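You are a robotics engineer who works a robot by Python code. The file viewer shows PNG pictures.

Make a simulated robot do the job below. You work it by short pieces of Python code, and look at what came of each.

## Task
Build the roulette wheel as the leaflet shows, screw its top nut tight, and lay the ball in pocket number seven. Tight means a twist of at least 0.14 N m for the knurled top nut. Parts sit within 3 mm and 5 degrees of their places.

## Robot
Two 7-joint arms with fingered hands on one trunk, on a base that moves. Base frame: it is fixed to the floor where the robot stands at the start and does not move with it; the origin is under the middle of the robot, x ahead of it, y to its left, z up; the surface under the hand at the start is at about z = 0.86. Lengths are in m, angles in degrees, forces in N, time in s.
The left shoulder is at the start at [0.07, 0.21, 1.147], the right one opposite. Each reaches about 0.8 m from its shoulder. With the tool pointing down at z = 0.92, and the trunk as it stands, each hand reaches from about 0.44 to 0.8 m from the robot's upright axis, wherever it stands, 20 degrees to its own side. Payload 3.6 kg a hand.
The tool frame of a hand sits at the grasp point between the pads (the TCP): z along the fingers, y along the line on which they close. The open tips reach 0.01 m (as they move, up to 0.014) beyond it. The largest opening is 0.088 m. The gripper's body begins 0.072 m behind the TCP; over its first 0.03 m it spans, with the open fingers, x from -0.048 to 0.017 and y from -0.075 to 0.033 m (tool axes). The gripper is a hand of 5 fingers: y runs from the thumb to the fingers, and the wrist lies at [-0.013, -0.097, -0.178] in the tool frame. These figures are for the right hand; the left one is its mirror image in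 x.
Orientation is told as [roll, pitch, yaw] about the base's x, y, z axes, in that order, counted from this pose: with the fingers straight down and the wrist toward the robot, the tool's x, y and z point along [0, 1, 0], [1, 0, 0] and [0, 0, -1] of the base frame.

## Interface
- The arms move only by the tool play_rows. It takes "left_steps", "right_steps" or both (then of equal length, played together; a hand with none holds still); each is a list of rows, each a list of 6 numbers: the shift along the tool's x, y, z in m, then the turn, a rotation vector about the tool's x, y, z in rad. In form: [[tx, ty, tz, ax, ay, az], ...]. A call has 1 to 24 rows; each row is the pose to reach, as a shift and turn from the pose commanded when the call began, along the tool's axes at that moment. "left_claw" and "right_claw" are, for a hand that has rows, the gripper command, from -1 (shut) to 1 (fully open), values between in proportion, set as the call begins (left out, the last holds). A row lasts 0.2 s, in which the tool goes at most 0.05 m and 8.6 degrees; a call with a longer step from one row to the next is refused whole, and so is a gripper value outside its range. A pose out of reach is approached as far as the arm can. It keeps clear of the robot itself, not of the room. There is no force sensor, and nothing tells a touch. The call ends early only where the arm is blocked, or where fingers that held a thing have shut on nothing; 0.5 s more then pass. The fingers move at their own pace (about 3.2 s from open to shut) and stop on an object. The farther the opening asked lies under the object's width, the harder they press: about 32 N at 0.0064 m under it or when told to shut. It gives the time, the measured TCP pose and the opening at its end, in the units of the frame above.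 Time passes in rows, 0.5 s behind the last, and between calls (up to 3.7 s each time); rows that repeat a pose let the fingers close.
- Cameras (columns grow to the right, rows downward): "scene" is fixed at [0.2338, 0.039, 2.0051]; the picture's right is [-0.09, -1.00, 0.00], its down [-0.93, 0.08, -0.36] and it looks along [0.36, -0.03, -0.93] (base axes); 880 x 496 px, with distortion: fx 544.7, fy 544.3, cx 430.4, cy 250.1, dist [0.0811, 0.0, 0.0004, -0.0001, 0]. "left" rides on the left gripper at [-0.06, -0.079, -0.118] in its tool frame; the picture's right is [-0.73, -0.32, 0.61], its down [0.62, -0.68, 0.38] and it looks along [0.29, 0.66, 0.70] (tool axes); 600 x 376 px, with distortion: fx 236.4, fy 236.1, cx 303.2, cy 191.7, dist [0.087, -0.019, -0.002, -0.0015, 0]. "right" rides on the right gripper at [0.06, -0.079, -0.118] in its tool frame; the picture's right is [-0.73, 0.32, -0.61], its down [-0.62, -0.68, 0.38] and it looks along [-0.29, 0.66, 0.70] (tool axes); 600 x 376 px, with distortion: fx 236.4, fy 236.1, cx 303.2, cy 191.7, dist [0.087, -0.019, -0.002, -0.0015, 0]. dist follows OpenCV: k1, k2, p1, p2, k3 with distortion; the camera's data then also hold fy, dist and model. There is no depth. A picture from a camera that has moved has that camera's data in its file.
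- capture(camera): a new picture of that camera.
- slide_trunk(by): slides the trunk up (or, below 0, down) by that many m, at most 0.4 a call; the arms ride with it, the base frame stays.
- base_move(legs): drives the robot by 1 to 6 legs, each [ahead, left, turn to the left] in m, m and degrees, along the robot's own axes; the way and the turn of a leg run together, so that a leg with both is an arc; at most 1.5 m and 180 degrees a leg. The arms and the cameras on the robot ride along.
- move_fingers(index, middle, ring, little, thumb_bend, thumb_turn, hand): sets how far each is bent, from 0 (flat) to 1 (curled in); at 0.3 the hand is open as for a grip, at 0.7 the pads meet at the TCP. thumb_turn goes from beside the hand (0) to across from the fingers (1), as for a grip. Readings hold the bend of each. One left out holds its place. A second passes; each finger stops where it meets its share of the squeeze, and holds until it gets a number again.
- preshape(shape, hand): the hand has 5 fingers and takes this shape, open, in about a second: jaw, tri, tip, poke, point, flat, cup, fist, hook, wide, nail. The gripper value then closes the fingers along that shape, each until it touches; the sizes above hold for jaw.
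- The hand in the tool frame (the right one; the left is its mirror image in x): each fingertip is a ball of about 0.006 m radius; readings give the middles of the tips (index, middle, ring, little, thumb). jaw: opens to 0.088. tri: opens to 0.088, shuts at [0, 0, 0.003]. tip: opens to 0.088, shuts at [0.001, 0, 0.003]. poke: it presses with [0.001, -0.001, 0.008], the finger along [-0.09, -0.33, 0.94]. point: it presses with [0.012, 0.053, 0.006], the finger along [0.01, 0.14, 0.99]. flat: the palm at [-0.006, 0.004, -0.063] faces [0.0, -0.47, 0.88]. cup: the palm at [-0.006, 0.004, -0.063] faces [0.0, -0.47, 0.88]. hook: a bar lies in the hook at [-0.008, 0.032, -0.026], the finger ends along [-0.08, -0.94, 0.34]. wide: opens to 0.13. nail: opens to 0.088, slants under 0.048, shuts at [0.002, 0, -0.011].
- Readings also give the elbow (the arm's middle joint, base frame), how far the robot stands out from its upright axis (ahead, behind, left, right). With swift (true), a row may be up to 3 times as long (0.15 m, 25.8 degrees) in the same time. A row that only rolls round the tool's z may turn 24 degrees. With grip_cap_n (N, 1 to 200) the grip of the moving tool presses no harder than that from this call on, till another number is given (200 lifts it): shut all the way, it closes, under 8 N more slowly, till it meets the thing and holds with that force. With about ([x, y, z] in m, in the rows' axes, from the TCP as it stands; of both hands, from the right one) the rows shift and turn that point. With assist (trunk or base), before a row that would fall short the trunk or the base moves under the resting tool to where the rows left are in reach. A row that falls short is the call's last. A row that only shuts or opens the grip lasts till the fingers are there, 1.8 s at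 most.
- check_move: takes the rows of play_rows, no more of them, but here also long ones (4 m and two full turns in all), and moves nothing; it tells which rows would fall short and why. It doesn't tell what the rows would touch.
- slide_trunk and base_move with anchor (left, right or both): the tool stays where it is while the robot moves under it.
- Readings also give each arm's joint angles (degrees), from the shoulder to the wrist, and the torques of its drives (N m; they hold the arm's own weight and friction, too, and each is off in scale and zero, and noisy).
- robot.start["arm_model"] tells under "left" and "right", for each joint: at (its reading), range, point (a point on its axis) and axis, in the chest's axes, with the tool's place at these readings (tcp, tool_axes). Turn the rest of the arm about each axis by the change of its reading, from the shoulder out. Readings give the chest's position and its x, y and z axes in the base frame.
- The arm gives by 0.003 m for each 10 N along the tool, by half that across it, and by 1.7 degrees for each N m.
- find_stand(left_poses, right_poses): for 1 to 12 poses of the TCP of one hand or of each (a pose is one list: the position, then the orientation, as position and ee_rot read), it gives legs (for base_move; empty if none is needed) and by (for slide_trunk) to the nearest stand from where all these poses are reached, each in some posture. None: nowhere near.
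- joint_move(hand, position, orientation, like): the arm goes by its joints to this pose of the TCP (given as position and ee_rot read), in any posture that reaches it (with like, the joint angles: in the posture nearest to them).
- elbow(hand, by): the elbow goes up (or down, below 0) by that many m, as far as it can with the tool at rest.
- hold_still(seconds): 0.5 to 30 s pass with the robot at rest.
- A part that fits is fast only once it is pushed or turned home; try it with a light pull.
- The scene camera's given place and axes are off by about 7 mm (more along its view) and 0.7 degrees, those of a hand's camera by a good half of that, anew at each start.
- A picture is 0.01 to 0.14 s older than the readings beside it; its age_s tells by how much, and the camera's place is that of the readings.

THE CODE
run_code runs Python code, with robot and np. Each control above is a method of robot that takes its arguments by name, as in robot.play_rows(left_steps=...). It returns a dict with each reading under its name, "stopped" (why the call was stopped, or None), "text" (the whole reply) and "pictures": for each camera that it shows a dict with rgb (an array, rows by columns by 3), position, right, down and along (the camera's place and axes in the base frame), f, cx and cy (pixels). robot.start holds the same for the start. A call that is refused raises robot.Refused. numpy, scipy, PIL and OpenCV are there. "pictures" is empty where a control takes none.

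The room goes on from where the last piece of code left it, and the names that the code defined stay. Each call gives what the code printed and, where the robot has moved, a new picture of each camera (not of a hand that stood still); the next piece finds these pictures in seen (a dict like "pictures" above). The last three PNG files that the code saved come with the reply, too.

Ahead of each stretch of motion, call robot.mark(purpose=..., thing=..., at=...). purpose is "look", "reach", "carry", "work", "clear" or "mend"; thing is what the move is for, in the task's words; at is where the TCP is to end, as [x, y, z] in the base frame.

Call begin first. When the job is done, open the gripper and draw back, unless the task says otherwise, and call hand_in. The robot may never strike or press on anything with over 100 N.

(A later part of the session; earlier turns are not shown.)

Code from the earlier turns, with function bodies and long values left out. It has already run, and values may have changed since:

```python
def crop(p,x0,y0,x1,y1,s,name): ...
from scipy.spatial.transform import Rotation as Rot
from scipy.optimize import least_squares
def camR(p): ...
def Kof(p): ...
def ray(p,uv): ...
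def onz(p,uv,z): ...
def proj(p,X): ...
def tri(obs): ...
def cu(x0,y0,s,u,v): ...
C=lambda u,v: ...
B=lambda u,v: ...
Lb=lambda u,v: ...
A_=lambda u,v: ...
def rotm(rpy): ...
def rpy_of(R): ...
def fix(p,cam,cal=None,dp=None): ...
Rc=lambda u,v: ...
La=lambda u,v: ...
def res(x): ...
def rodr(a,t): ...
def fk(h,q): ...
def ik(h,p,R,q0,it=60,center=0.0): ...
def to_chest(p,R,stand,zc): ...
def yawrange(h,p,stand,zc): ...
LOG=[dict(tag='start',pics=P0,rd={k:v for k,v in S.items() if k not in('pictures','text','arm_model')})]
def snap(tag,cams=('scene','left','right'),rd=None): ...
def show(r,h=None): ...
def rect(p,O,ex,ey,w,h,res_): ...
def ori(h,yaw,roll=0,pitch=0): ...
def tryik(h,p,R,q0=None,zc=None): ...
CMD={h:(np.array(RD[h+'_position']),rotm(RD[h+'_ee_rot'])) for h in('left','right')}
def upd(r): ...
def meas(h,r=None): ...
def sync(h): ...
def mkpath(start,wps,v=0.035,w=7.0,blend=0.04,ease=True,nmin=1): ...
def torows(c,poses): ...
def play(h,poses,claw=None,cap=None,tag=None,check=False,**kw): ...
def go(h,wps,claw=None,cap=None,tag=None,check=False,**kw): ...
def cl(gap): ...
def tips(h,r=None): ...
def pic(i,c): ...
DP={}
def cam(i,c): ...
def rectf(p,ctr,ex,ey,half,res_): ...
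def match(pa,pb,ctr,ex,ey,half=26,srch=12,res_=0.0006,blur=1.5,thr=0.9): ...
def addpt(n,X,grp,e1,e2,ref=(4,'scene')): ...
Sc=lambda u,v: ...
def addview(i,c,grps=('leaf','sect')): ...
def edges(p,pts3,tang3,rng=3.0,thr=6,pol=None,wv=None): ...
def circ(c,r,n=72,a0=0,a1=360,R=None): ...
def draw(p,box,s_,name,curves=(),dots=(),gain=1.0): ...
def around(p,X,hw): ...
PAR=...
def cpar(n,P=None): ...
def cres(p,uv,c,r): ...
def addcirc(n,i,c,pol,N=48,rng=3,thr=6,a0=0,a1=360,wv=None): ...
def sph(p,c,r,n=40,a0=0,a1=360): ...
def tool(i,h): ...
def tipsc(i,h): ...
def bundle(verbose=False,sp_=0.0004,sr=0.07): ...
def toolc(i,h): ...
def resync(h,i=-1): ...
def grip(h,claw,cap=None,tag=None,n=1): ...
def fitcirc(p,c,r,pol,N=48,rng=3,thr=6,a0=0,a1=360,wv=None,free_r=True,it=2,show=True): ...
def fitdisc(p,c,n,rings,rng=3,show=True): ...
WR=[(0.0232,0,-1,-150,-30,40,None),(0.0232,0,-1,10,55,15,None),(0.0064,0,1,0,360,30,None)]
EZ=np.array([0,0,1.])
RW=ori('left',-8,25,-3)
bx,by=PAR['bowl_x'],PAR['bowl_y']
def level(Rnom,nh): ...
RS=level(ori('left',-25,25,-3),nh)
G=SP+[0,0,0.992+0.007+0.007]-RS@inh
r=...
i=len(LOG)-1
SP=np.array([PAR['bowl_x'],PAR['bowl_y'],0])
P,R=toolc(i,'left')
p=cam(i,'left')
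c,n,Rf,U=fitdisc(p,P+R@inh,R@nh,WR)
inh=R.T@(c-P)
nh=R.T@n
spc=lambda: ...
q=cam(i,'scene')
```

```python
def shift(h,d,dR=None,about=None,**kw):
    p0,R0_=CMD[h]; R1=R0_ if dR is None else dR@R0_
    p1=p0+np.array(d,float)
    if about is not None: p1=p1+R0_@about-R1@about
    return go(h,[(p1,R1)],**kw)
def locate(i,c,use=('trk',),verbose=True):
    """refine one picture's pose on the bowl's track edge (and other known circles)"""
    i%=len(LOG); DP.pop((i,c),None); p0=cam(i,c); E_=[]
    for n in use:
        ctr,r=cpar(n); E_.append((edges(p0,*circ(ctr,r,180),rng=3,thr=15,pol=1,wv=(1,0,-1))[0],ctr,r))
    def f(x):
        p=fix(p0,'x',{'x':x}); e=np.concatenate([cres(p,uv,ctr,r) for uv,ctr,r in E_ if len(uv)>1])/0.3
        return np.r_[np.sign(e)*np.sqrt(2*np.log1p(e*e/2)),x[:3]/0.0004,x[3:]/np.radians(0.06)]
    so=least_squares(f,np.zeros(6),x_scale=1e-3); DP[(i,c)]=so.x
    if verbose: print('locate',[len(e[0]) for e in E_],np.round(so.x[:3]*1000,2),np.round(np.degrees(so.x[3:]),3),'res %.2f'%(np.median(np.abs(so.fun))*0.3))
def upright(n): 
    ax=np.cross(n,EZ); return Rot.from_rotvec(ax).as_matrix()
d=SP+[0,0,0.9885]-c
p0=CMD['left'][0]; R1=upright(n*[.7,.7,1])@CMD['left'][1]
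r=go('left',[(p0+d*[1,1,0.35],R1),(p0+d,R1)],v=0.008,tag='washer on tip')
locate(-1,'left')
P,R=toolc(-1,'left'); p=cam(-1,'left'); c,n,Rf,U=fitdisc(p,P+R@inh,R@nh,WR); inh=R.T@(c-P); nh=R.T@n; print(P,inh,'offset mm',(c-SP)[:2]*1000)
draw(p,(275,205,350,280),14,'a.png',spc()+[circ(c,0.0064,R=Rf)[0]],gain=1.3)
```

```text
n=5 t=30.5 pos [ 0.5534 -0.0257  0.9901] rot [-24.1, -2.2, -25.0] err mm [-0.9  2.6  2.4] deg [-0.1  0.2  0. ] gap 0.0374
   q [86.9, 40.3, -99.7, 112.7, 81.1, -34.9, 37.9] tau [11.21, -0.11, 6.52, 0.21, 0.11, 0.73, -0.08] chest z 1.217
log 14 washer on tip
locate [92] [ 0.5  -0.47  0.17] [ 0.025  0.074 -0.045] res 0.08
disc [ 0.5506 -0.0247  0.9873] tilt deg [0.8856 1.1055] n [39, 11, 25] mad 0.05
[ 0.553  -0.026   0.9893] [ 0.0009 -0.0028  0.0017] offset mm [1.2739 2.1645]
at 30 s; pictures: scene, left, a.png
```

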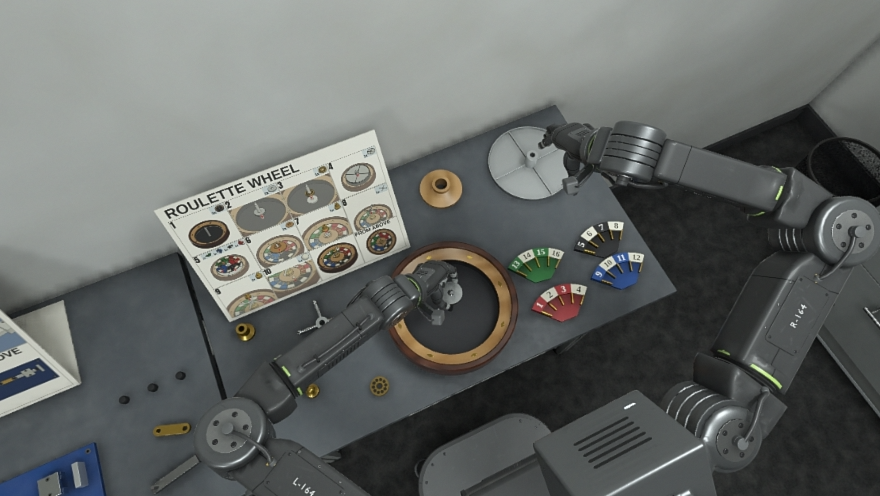

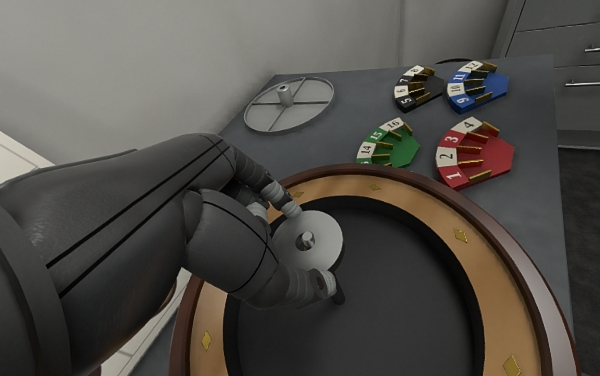

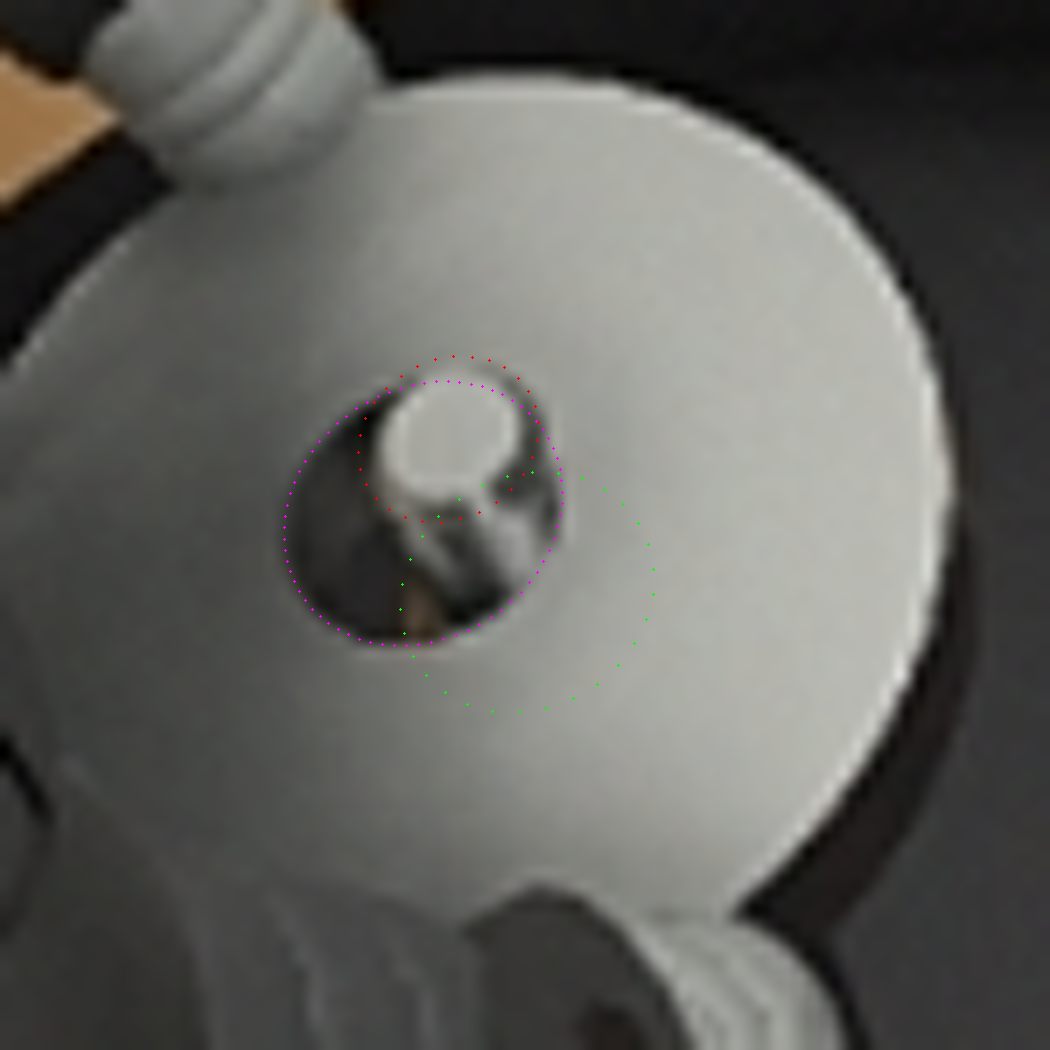

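```python
def held(h,rings,i=-1,rng=3):
    global P,R,p,c,n,Rf,U,inh,nh
    locate(i,h)
    P,R=toolc(i,h); p=cam(i,h); c,n,Rf,U=fitdisc(p,P+R@inh,R@nh,rings,rng=rng); inh=R.T@(c-P); nh=R.T@n
    print('TCP',P,'track err',np.round((P-CMD[h][0])*1000,1),'inh',inh,'offset mm',np.round((c-SP)[:2]*1000,2))
r=shift('left',[-0.0011,-0.0019,0.0],tag='washer centre')
held('left',WR)
draw(p,(275,205,350,280),10,'a.png',spc()+[circ(c,0.0064,R=Rf)[0]],gain=1.3)
```

```text
n=1 t=31.1 pos [ 0.5523 -0.0271  0.99  ] rot [-24.1, -2.2, -25.0] err mm [-0.9  3.1  2.3] deg [-0.1  0.2  0. ] gap 0.0374
   q [86.9, 40.1, -99.7, 112.9, 80.6, -34.9, 38.6] tau [11.02, -0.17, 6.32, 0.8, 0.0, 0.75, -0.02] chest z 1.217
log 15 washer centre
locate [90] [ 0.08 -0.93  0.34] [ 0.069  0.031 -0.029] res 0.08
disc [ 0.5501 -0.0262  0.9875] tilt deg [ 0.2904 -0.5013] n [39, 10, 30] mad 0.08
TCP [ 0.5525 -0.0275  0.9896] track err [-0.7  2.7  1.9] inh [ 0.0009 -0.0028  0.0017] offset mm [0.81 0.68]
at 31 s; pictures: scene, a.png
```

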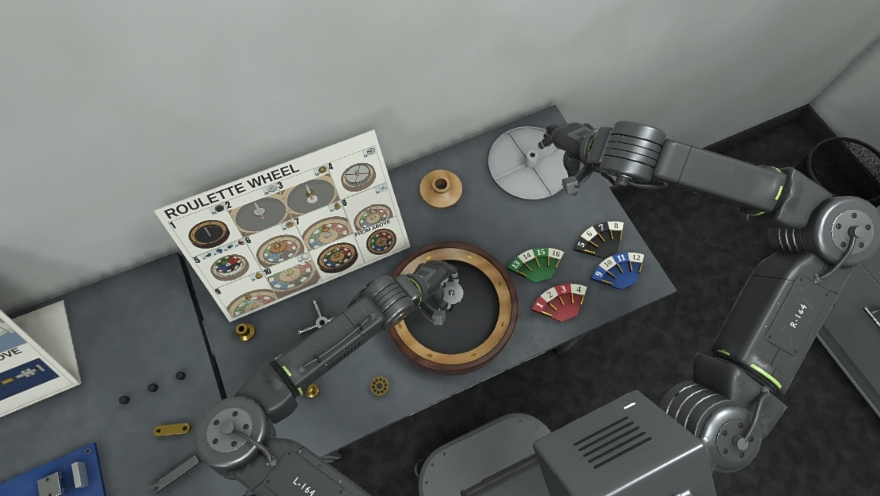

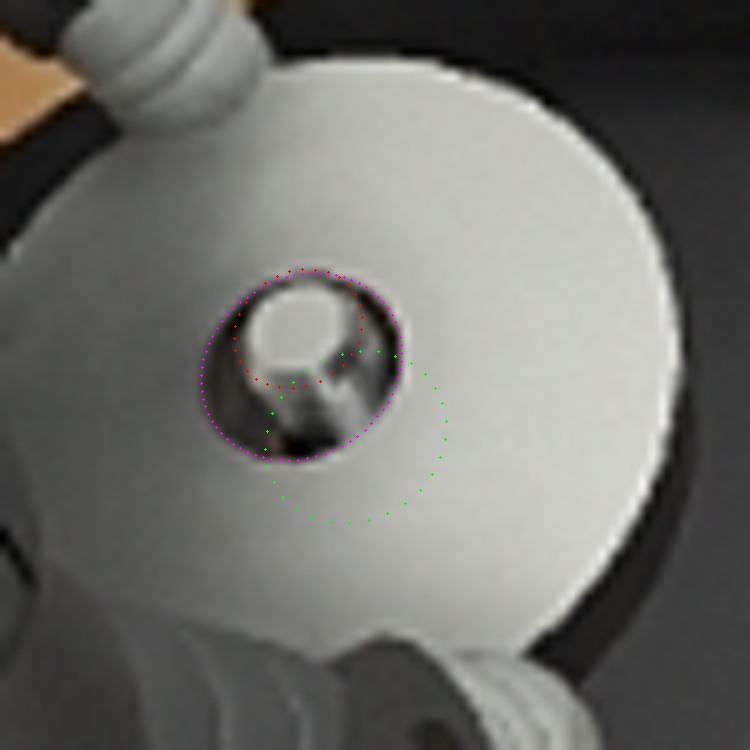

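```python
p0,R1=CMD['left']
r=play('left',[(p0+[-0.0008,-0.0007,-0.0005],R1),(p0+[-0.0009,-0.0007,-0.002],R1),(p0+[-0.0009,-0.0007,-0.004],R1),(p0+[-0.0009,-0.0007,-0.0065],R1)],tag='washer shoulder')
WR2=[WR[0],WR[1],(0.0064,0,1,80,230,16,None)]
held('left',WR2)
draw(p,(275,205,350,280),10,'a.png',spc()+[circ(c,0.0064,R=Rf)[0]],gain=1.3)
```

```text
n=4 t=32.2 pos [ 0.5521 -0.0278  0.9838] rot [-24.1, -2.2, -25.0] err mm [-0.2  3.1  2.6] deg [-0.1  0.2  0. ] gap 0.0372
   q [86.0, 39.9, -100.0, 112.8, 79.1, -34.5, 39.2] tau [10.66, -0.22, 6.13, 0.66, 0.07, 0.88, -0.02] chest z 1.217
log 16 washer shoulder
locate [91] [-0.5  -1.27  0.62] [ 0.12  -0.029 -0.008] res 0.09
disc [ 0.5492 -0.0275  0.9805] tilt deg [-0.8694 -3.4613] n [39, 10, 16] mad 0.07
TCP [ 0.5515 -0.029   0.9825] track err [-0.9  1.9  1.3] inh [ 0.0011 -0.0028  0.0016] offset mm [-0.11 -0.66]
at 32 s; pictures: scene, left, a.png
```

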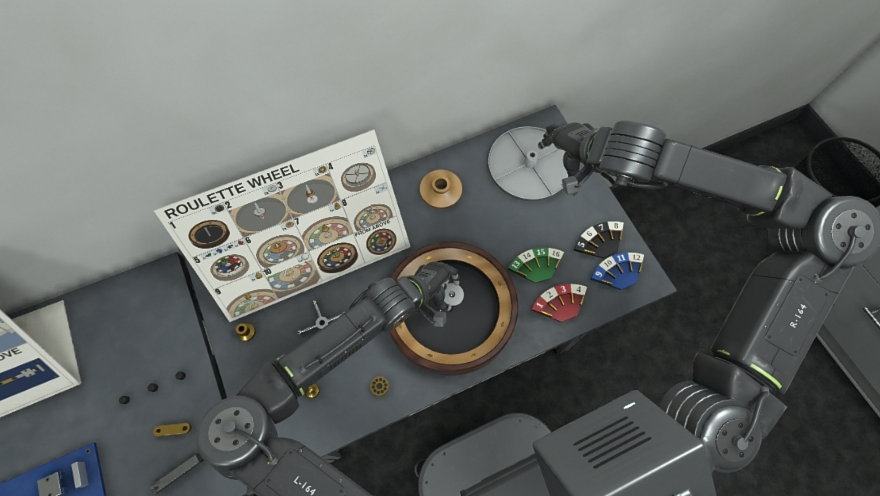

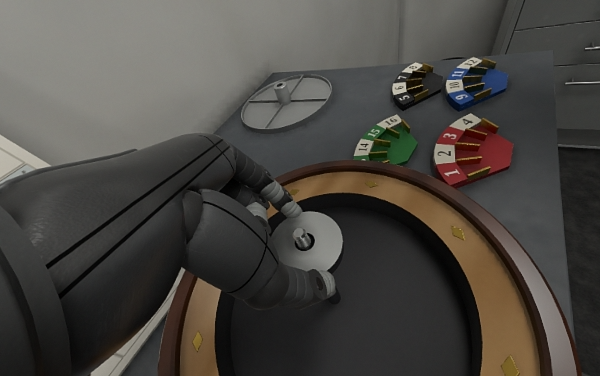

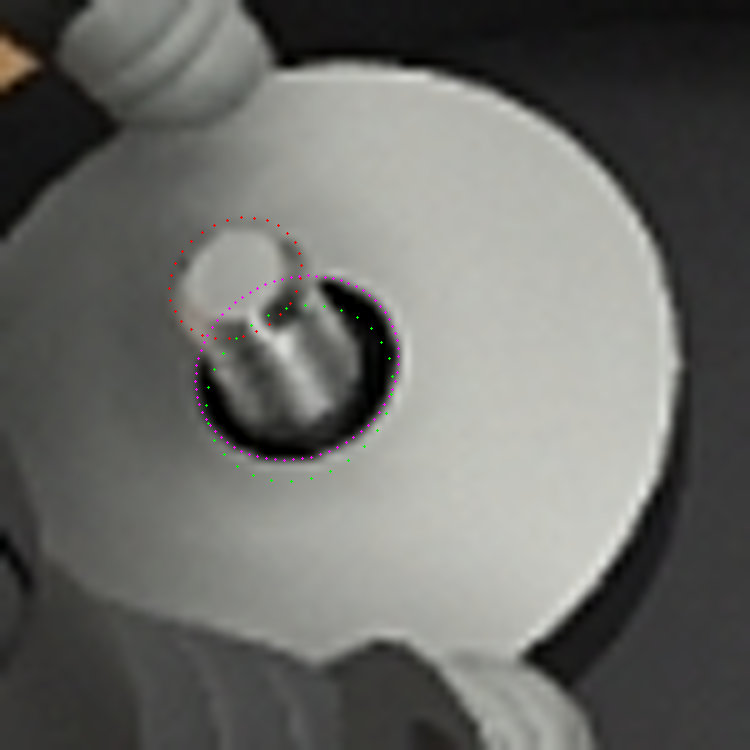

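```python
r=shift('left',[0,0.0003,-0.045],v=0.009,tag='washer half')
WR2=[WR[0],(0.0064,0,1,100,230,16,None)]
held('left',WR2)
draw(p,(215,120,365,300),6,'a.png',spc()+[circ(c,0.0064,R=Rf)[0]],gain=1.5)
```

```text
n=7 t=33.9 pos [ 0.5526 -0.0286  0.9386] rot [-24.1, -2.3, -25.0] err mm [0.3 2.  2.4] deg [-0.1  0.1  0. ] gap 0.0365
   q [81.4, 38.5, -102.9, 109.8, 74.0, -30.1, 39.3] tau [10.27, -0.39, 5.83, 1.67, 0.13, 0.81, 0.0] chest z 1.2181
log 17 washer half
locate [82] [ 0.06 -0.71  0.98] [ 0.046  0.035 -0.026] res 0.08
disc [ 0.5493 -0.0274  0.9364] tilt deg [ 0.3285 -1.1881] n [37, 16] mad 0.07
TCP [ 0.5518 -0.0291  0.9381] track err [-0.6  1.4  1.9] inh [ 0.0011 -0.0031  0.0012] offset mm [-0.01 -0.5 ]
at 34 s; pictures: scene, left, a.png
```

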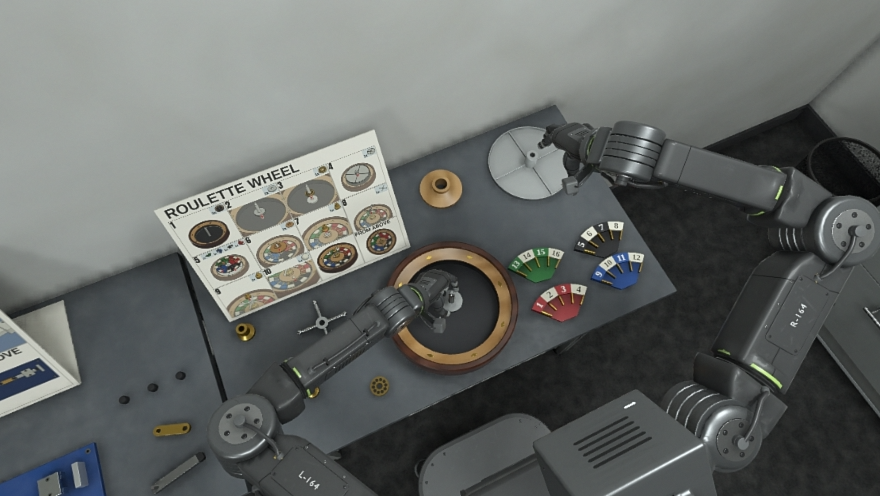

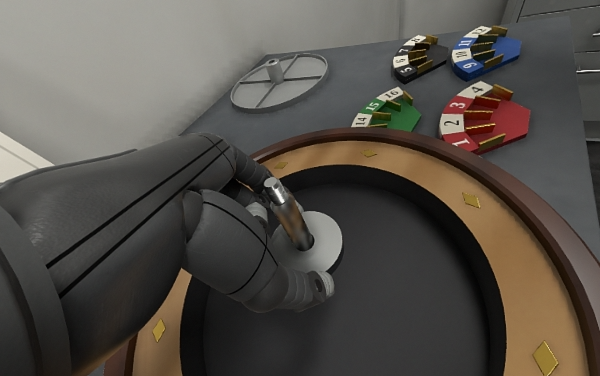

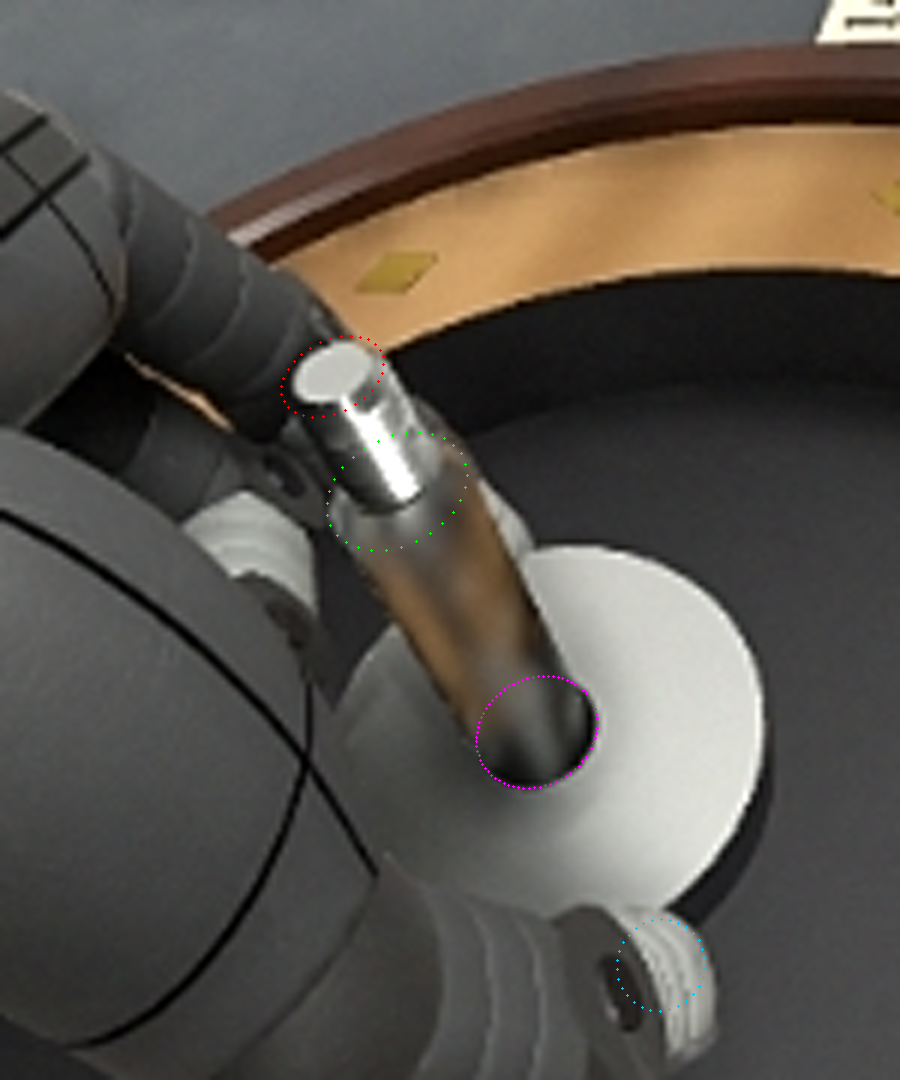

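```python
r=shift('left',[0,0.0003,-0.053],v=0.010,tag='washer bottom')
held('left',WR2)
draw(p,(180,20,380,320),4,'a.png',spc()+[circ(c,0.0064,R=Rf)[0]],gain=1.5)
robot.mark(purpose='clear',thing='washer',at=[0.53,0.03,0.96])
r=grip('left',cl(0.058),tag='washer released')
locate(-1,'left'); p=cam(-1,'left'); fitdisc(p,SP+[0,0,0.879],[0,0,1],[(0.0232,0,-1,-170,-30,40,None),(0.0232,0,-1,10,90,20,None),(0.0064,0,1,100,230,16,None)],rng=4)
```

```text
n=7 t=35.8 pos [ 0.5522 -0.0294  0.8857] rot [-24.1, -2.2, -25.0] err mm [-0.1  0.9  2.5] deg [-0.1  0.2  0. ] gap 0.0361
   q [75.0, 36.6, -104.3, 104.5, 69.9, -25.8, 37.2] tau [10.28, -0.19, 5.8, 1.5, 0.19, 0.68, -0.03] chest z 1.2181
log 18 washer bottom
locate [67] [-0.02 -1.07  1.1 ] [ 0.06   0.05  -0.039] res 0.07
disc [ 0.5493 -0.0273  0.8824] tilt deg [ 0.2771 -0.9135] n [38, 16] mad 0.05
TCP [ 0.5518 -0.0286  0.8844] track err [-0.5  1.7  1.3] inh [ 0.0008 -0.0029  0.0017] offset mm [ 0.   -0.45]
n=1 t=37.7 pos [ 0.5523 -0.0298  0.8857] rot [-24.1, -2.2, -25.0] err mm [-0.   0.5  2.5] deg [-0.1  0.2  0. ] gap 0.0577
   q [75.0, 36.5, -104.3, 104.4, 69.9, -25.9, 37.3] tau [10.84, 0.51, 5.62, 1.26, 0.01, 0.63, -0.07] chest z 1.2181
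log 19 washer released
locate [67] [-0.11 -1.1   1.03] [ 0.058  0.051 -0.043] res 0.08
disc [ 0.5499 -0.0274  0.8798] tilt deg [-0.5106  0.355 ] n [39, 10, 13] mad 0.07
at 38 s; pictures: scene, left, a.png
```

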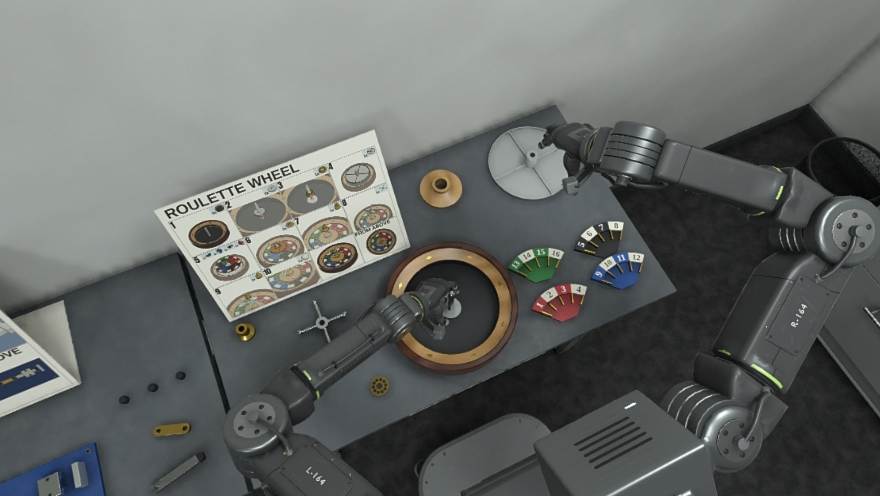

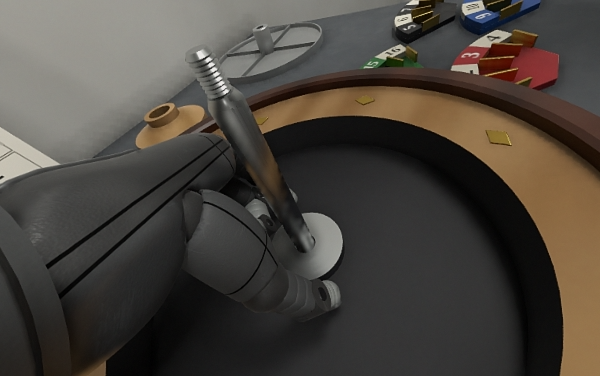

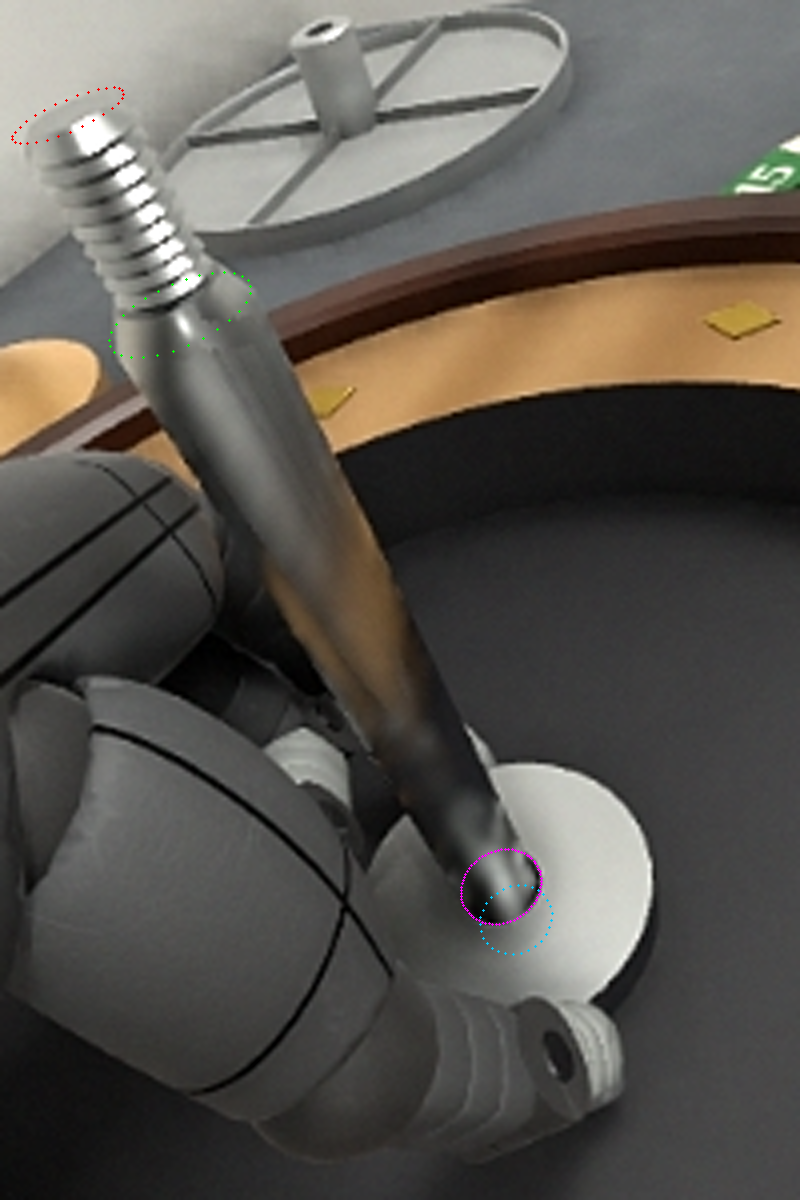

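```python
resync('left')
RB=ori('left',-30,25,-1)
side=np.array([np.sin(np.radians(25)),np.cos(np.radians(25)),0])
p0,R1=CMD['left']
mid=np.array([0,-0.0018,0.003])
G=np.array([PAR['bear_x'],PAR['bear_y'],0.866])-RB@mid
robot.mark(purpose='reach',thing='bearing',at=G.tolist())
r=go('left',[(p0+[0,0,0.014],R1),(p0+side*0.035+[0,0,0.085],R1),(np.r_[G[:2]+[0.012,-0.012],0.975],RB),(G+[0,0,0.014],RB)],v=0.03,blend=0.04,claw=cl(0.05),tag='over bearing')
i=len(LOG)-1
addview(i,'left')
p=cam(i,'left'); P,R=toolc(i,'left'); print(P,G,r['left_fingertips'])
cb,_,_=fitcirc(p,*cpar('bearh'),+1); fitcirc(cam(i,'scene'),*cpar('bear'),-1,wv=(1,0,-1),a0=-180,a1=-40)
draw(p,(260,185,360,305),9,'a.png',[circ(cb,0.0193)[0],circ(cb-[0,0,0.007],0.0193)[0]],gain=1.5)
```

```text
n=15 t=41.8 pos [0.4051 0.1352 0.882 ] rot [-24.8, -1.1, -30.1] err mm [ 0.6  0.5 -0.7] deg [ 0.1 -0.2 -0.1] gap 0.0484
   q [72.3, 74.3, -105.8, 117.7, 111.1, -29.9, -23.0] tau [6.7, 2.03, 4.62, 1.65, 0.28, 0.35, -0.01] chest z 1.2165
log 20 over bearing
view 20 left 14
[0.4032 0.1359 0.8817] [0.4045 0.1347 0.8687] [[-0.0003, 0.0308, 0.0032], [0.0069, -0.0033, -0.0403], [0.0212, -0.0042, -0.0478], [0.0309, -0.0071, -0.0519], [0.0002, -0.0319, 0.0022]]
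circle [0.402  0.1344 0.8667] r 0.0063 n 48 sd 0.08
circle [0.4022 0.1345 0.8667] r 0.0199 n 48 sd 0.07
at 42 s; pictures: scene, left, a.png
```

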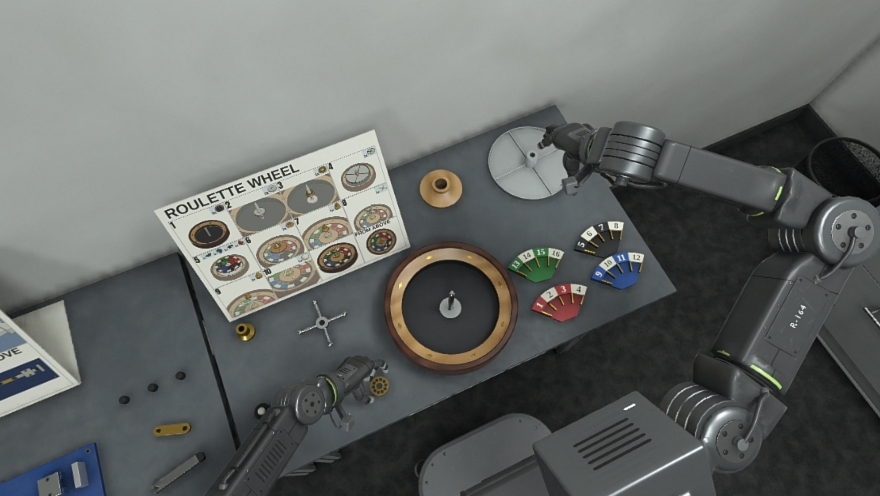

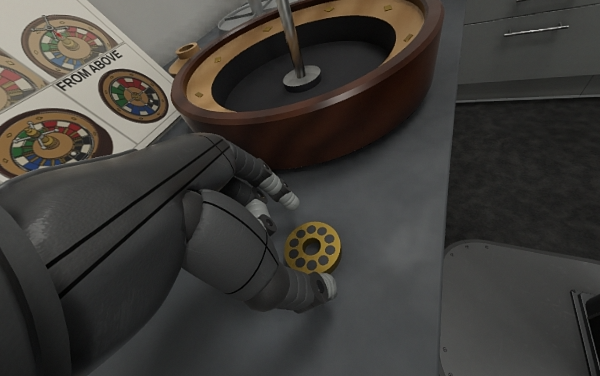

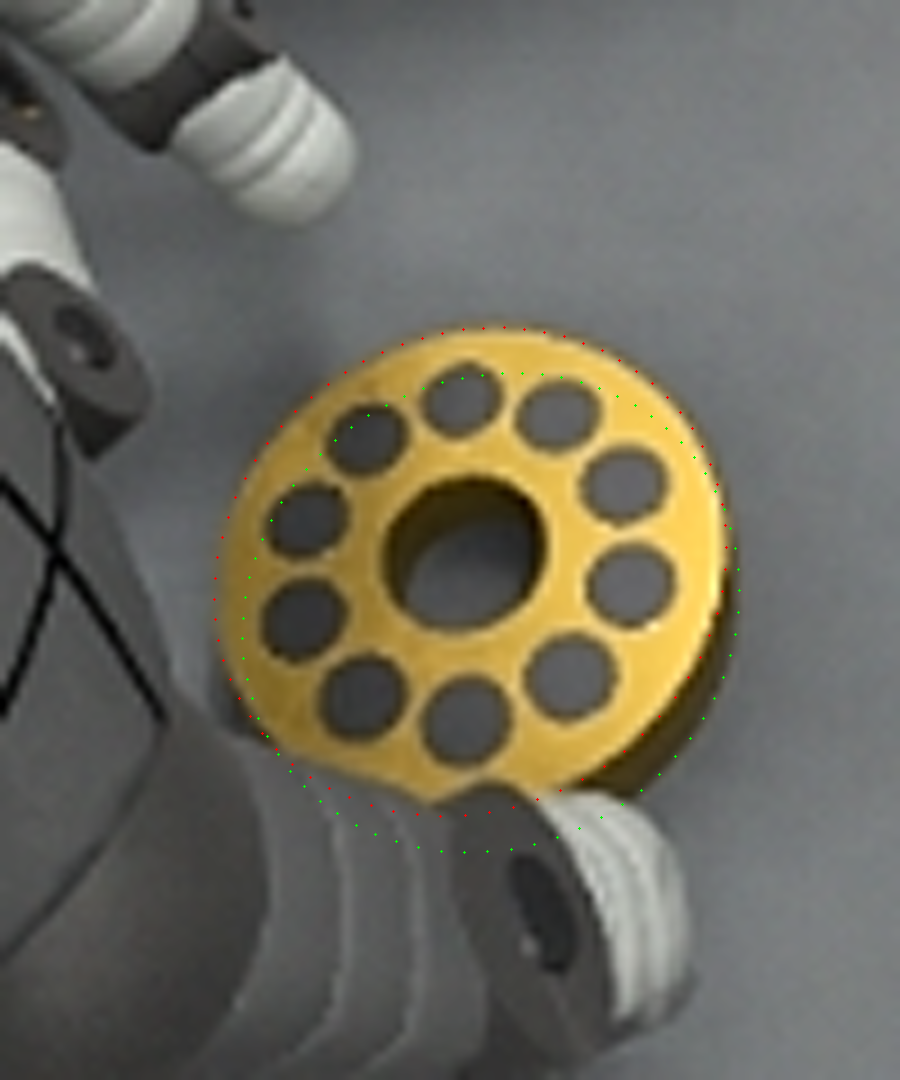

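```python
resync('left')
RB=ori('left',-30,25,-1.5)
mid=np.array([0,-0.0012,0.003])
G=np.array([cb[0],cb[1],0.8640])-RB@mid
r=go('left',[(G,RB)],v=0.008)
r=grip('left',-1,cap=5,tag='bearing gripped')
BR=[(0.0193,0,-1,-170,-55,40,(.5,.5,0)),(0.0193,0,-1,0,70,20,(1,0,-1)),(0.0063,0,1,0,360,30,(1,0,0))]
P,R=toolc(-1,'left'); print(P,G,r['left_fingertips'])
p=cam(-1,'left'); c,n,Rf,U=fitdisc(p,cb,[0,0,1],BR); inh=R.T@(c-P); nh=R.T@n; print(inh)
draw(p,(260,185,360,305),8,'a.png',[circ(c,0.0193,R=Rf)[0]],U,gain=1.5)
if r['left_finger_gap']>0.028:
    robot.mark(purpose='carry',thing='bearing onto the spindle',at=[0.55,-0.027,0.89])
    r=shift('left',[0,0,0.02],v=0.008,tag='bearing lifted')
    P,R=toolc(-1,'left'); print(P,r['left_fingertips'])
    p=cam(-1,'left'); c,n,Rf,U=fitdisc(p,P+R@inh,R@nh,BR,rng=4); inh=R.T@(c-P); nh=R.T@n; print(inh)
    draw(p,(260,185,360,305),8,'b.png',[circ(c,0.0193,R=Rf)[0]],U,gain=1.5)
```

```text
n=4 t=42.9 pos [0.4044 0.1336 0.8707] rot [-25.1, -1.5, -30.2] err mm [ 0.8 -1.3  4. ] deg [-0.1  0.1 -0.2] gap 0.0487
   q [70.0, 73.0, -105.5, 115.9, 113.0, -28.5, -26.1] tau [4.71, 2.11, 2.39, 1.04, -0.07, -0.23, -0.14] chest z 1.2168
n=1 t=44.9 pos [0.4055 0.1355 0.8718] rot [-25.1, -1.3, -30.3] err mm [1.9 0.6 5.1] deg [ 0.   0.2 -0.3] gap 0.0296
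   q [70.1, 72.9, -105.6, 115.8, 112.7, -28.7, -25.8] tau [4.59, 1.84, 3.3, 1.35, 0.03, 0.3, -0.15] chest z 1.2166
log 21 bearing gripped
[0.4045 0.1355 0.8699] [0.4036 0.1349 0.8667] [[0.0002, 0.0135, 0.0024], [0.0072, -0.0031, -0.0438], [0.021, -0.0058, -0.0501], [0.0294, -0.0077, -0.0552], [-0.0008, -0.0315, 0.0015]]
disc [0.3984 0.137  0.8648] tilt deg [ 0.6562 -1.9949] n [27, 19, 9] mad 0.06
[ 0.0005 -0.0061  0.0052]
n=5 t=46.3 pos [0.4072 0.1349 0.8886] rot [-25.0, -1.7, -30.2] err mm [3.6 0.  1.9] deg [-0.1 -0.2 -0.2] gap 0.0282
   q [71.8, 74.5, -104.4, 118.0, 112.0, -30.4, -23.4] tau [6.84, 2.88, 5.14, 1.59, 0.26, 0.27, -0.05] chest z 1.2171
log 22 bearing lifted
[0.4058 0.135  0.8883] [[0.0, 0.015, 0.0041], [0.0066, -0.0029, -0.0446], [0.0218, -0.0051, -0.0516], [0.031, -0.0056, -0.056], [-0.0003, -0.0296, 0.0028]]
disc [0.4003 0.1367 0.8831] tilt deg [-1.3169  0.2434] n [40, 19, 30] mad 0.07
[ 0.0009 -0.0058  0.0051]
at 46 s; pictures: scene, left, a.png, b.png
```

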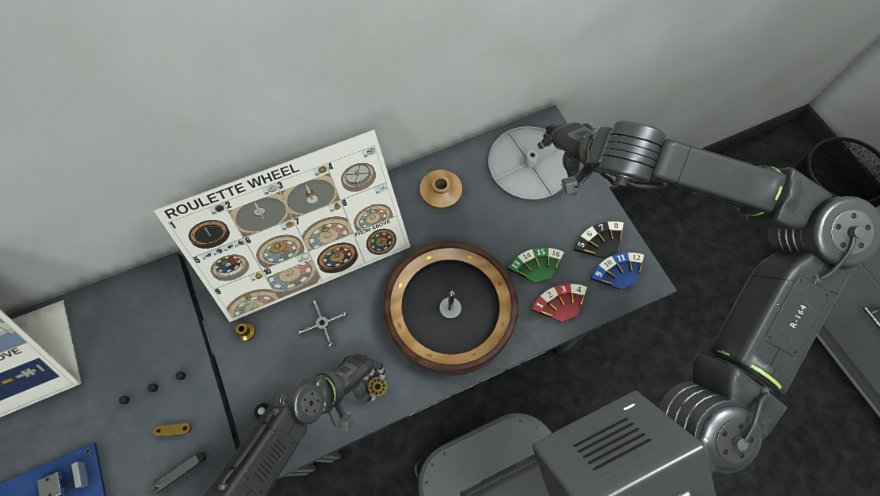

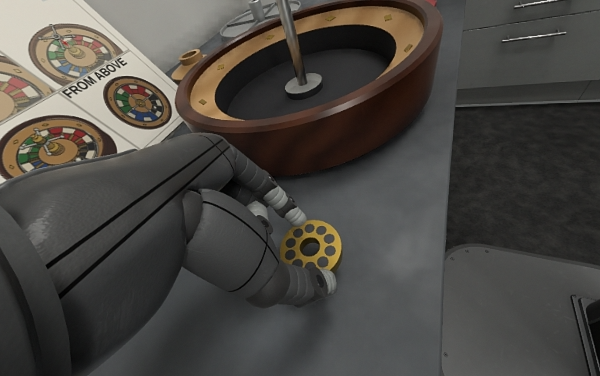

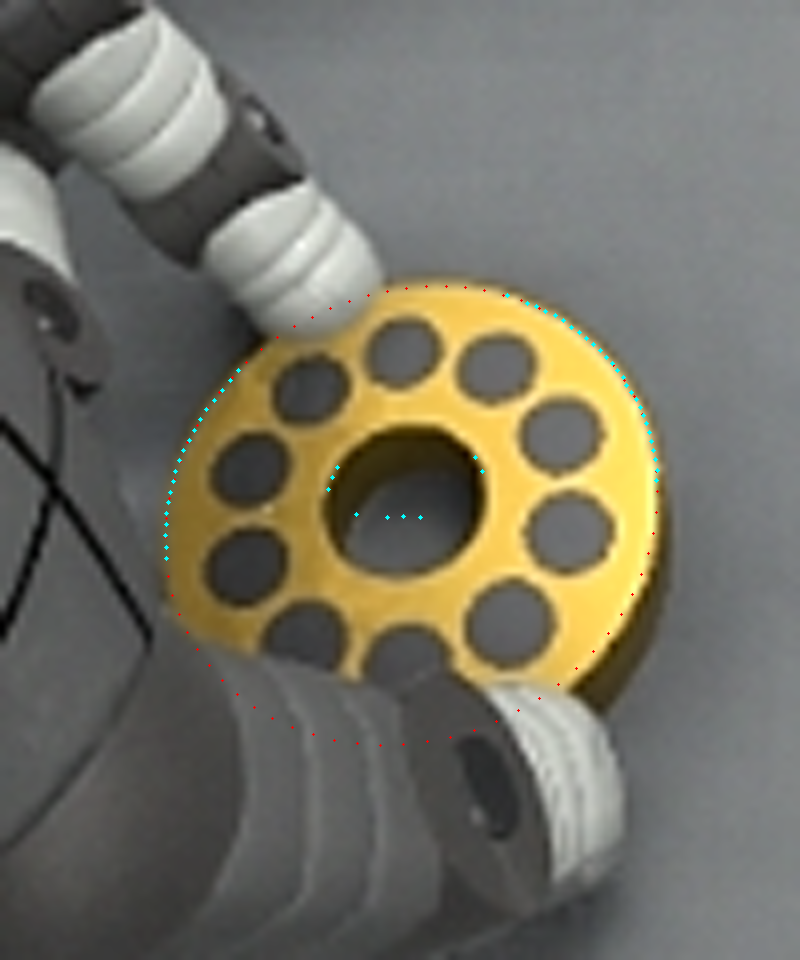

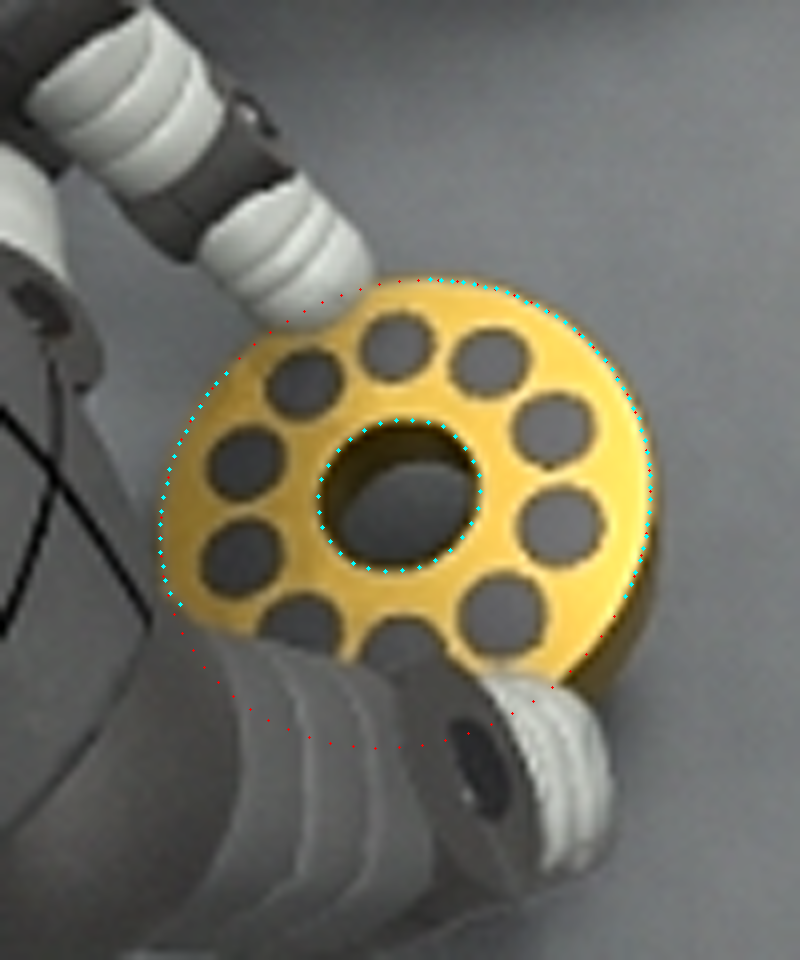

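```python
for rr in(0.0193,0.019,0.0188):
    BR=[(rr,0,-1,-170,-55,40,(.5,.5,0)),(rr+0.0002,0,-1,0,70,20,(1,0,-1)),(0.0063,0,1,0,360,30,(1,0,0))]
    print(rr); fitdisc(cam(20,'left'),cb,[0,0,1],BR); fitdisc(cam(21,'left'),[0.3984,0.137,0.8655],[0,0,1],BR)
rr=0.019;BR=[(rr,0,-1,-170,-55,40,(.5,.5,0)),(rr+0.0002,0,-1,0,70,20,(1,0,-1)),(0.0063,0,1,0,360,30,(1,0,0))]
c,n,Rf,U=fitdisc(p,c,n,BR); inh=R.T@(c-P); nh=R.T@n; print(inh)
resync('left')
SP=np.array([0.5494,-0.0272,0])
RS=level(ori('left',-25,25,-1.5),nh)
G=SP+[0,0,0.992+0.007+0.007]-RS@inh
r=go('left',[(CMD['left'][0]+[0.015,-0.02,0.10],RB),(G+[-0.025,0.03,0.018],RS),(G,RS)],v=0.028,blend=0.06,tag='bearing over spindle')
held('left',BR)
draw(p,(260,195,360,320),8,'a.png',spc()+[circ(c-0.007*n,0.0064,R=Rf)[0]],gain=1.6)
```

```text
0.0193
disc [0.4031 0.1337 0.8643] tilt deg [-0.085   0.7081] n [40, 20, 30] mad 0.08
disc [0.398  0.1374 0.8649] tilt deg [-0.4738  1.0111] n [40, 20, 30] mad 0.09
0.019
disc [0.402  0.1343 0.8665] tilt deg [0.1466 0.4243] n [40, 20, 30] mad 0.06
disc [0.397  0.1379 0.867 ] tilt deg [-0.1367  0.8335] n [40, 20, 30] mad 0.09
0.0188
disc [0.4013 0.1346 0.8679] tilt deg [0.197  0.1871] n [40, 20, 30] mad 0.08
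disc [0.3963 0.1382 0.8683] tilt deg [-0.0465  0.65  ] n [40, 20, 30] mad 0.10
disc [0.3994 0.137  0.8847] tilt deg [-0.9198  0.4295] n [40, 19, 30] mad 0.06
[ 0.0001 -0.0066  0.0037]
n=13 t=50.2 pos [ 0.5565 -0.029   1.0067] rot [-25.2, -0.7, -25.1] err mm [ 0.5 -0.3 -2.8] deg [-0.1 -0.  -0.1] gap 0.0288
   q [90.0, 39.2, -100.0, 111.5, 87.2, -36.3, 36.1] tau [11.31, 0.49, 6.17, 0.41, 0.04, 0.75, -0.03] chest z 1.2174
log 23 bearing over spindle
locate [90] [-0.19 -0.27 -0.21] [-0.005  0.003 -0.003] res 0.08
disc [ 0.5499 -0.0272  1.0044] tilt deg [0.1666 0.4397] n [40, 20, 30] mad 0.07
TCP [ 0.5563 -0.0284  1.0075] track err [ 0.3  0.2 -2. ] inh [-0.0001 -0.0063  0.0034] offset mm [ 0.52 -0.  ]
at 50 s; pictures: scene, left, a.png
```

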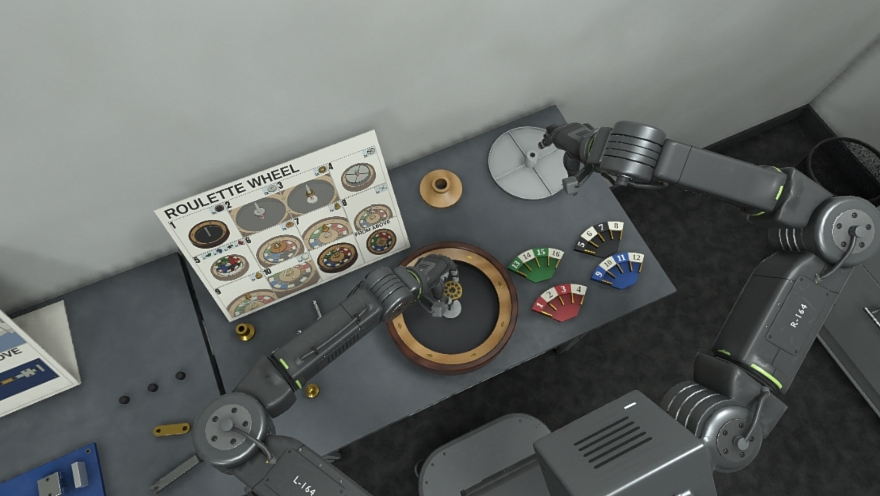

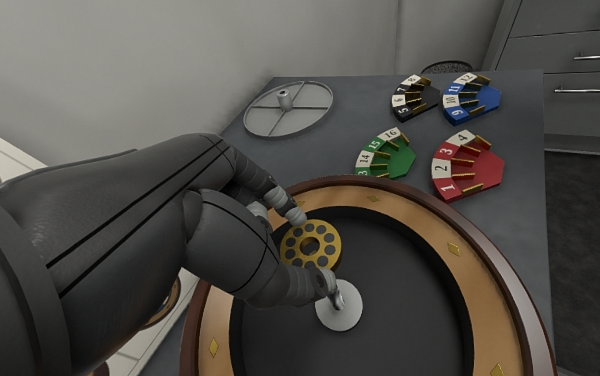

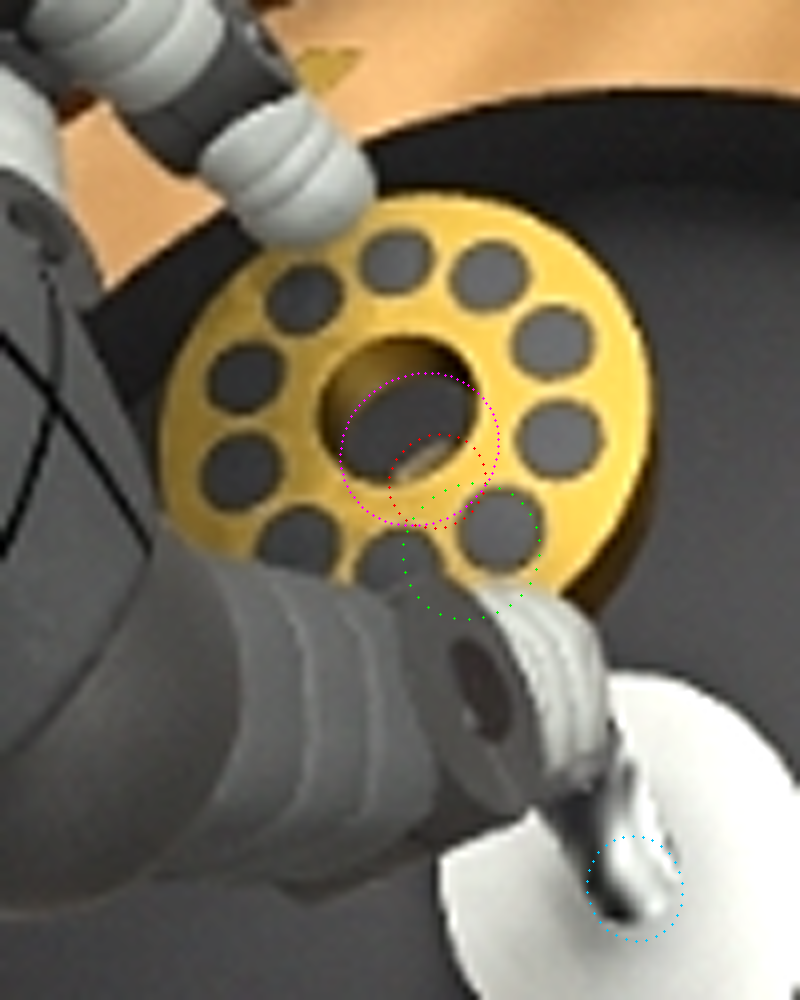

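```python
r=shift('left',[-0.0007,-0.0006,0.988-c[2]],v=0.008,tag='bearing on tip')
BR2=[BR[0],BR[1],(0.0063,0,1,80,260,16,(1,0,0))]
held('left',BR2)
draw(p,(275,205,350,280),10,'a.png',spc()+[circ(c,0.0064,R=Rf)[0]],gain=1.3)
```

```text
n=4 t=51.4 pos [ 0.5555 -0.0304  0.9928] rot [-25.2, -0.7, -25.1] err mm [ 0.2 -1.1 -0.3] deg [-0.1 -0.  -0.1] gap 0.0288
   q [88.3, 38.8, -100.7, 111.2, 84.9, -35.1, 36.8] tau [10.88, -0.22, 6.25, 0.13, 0.06, 0.74, -0.05] chest z 1.2174
log 24 bearing on tip
locate [88] [-0.42 -1.08 -0.11] [ 0.075 -0.016 -0.007] res 0.07
disc [ 0.5487 -0.0292  0.9895] tilt deg [0.0948 0.3346] n [40, 20, 16] mad 0.08
TCP [ 0.555  -0.0304  0.9928] track err [-0.3 -1.2 -0.4] inh [-0.0001 -0.0063  0.0035] offset mm [-0.69 -2.  ]
at 51 s; pictures: scene, left, a.png
```

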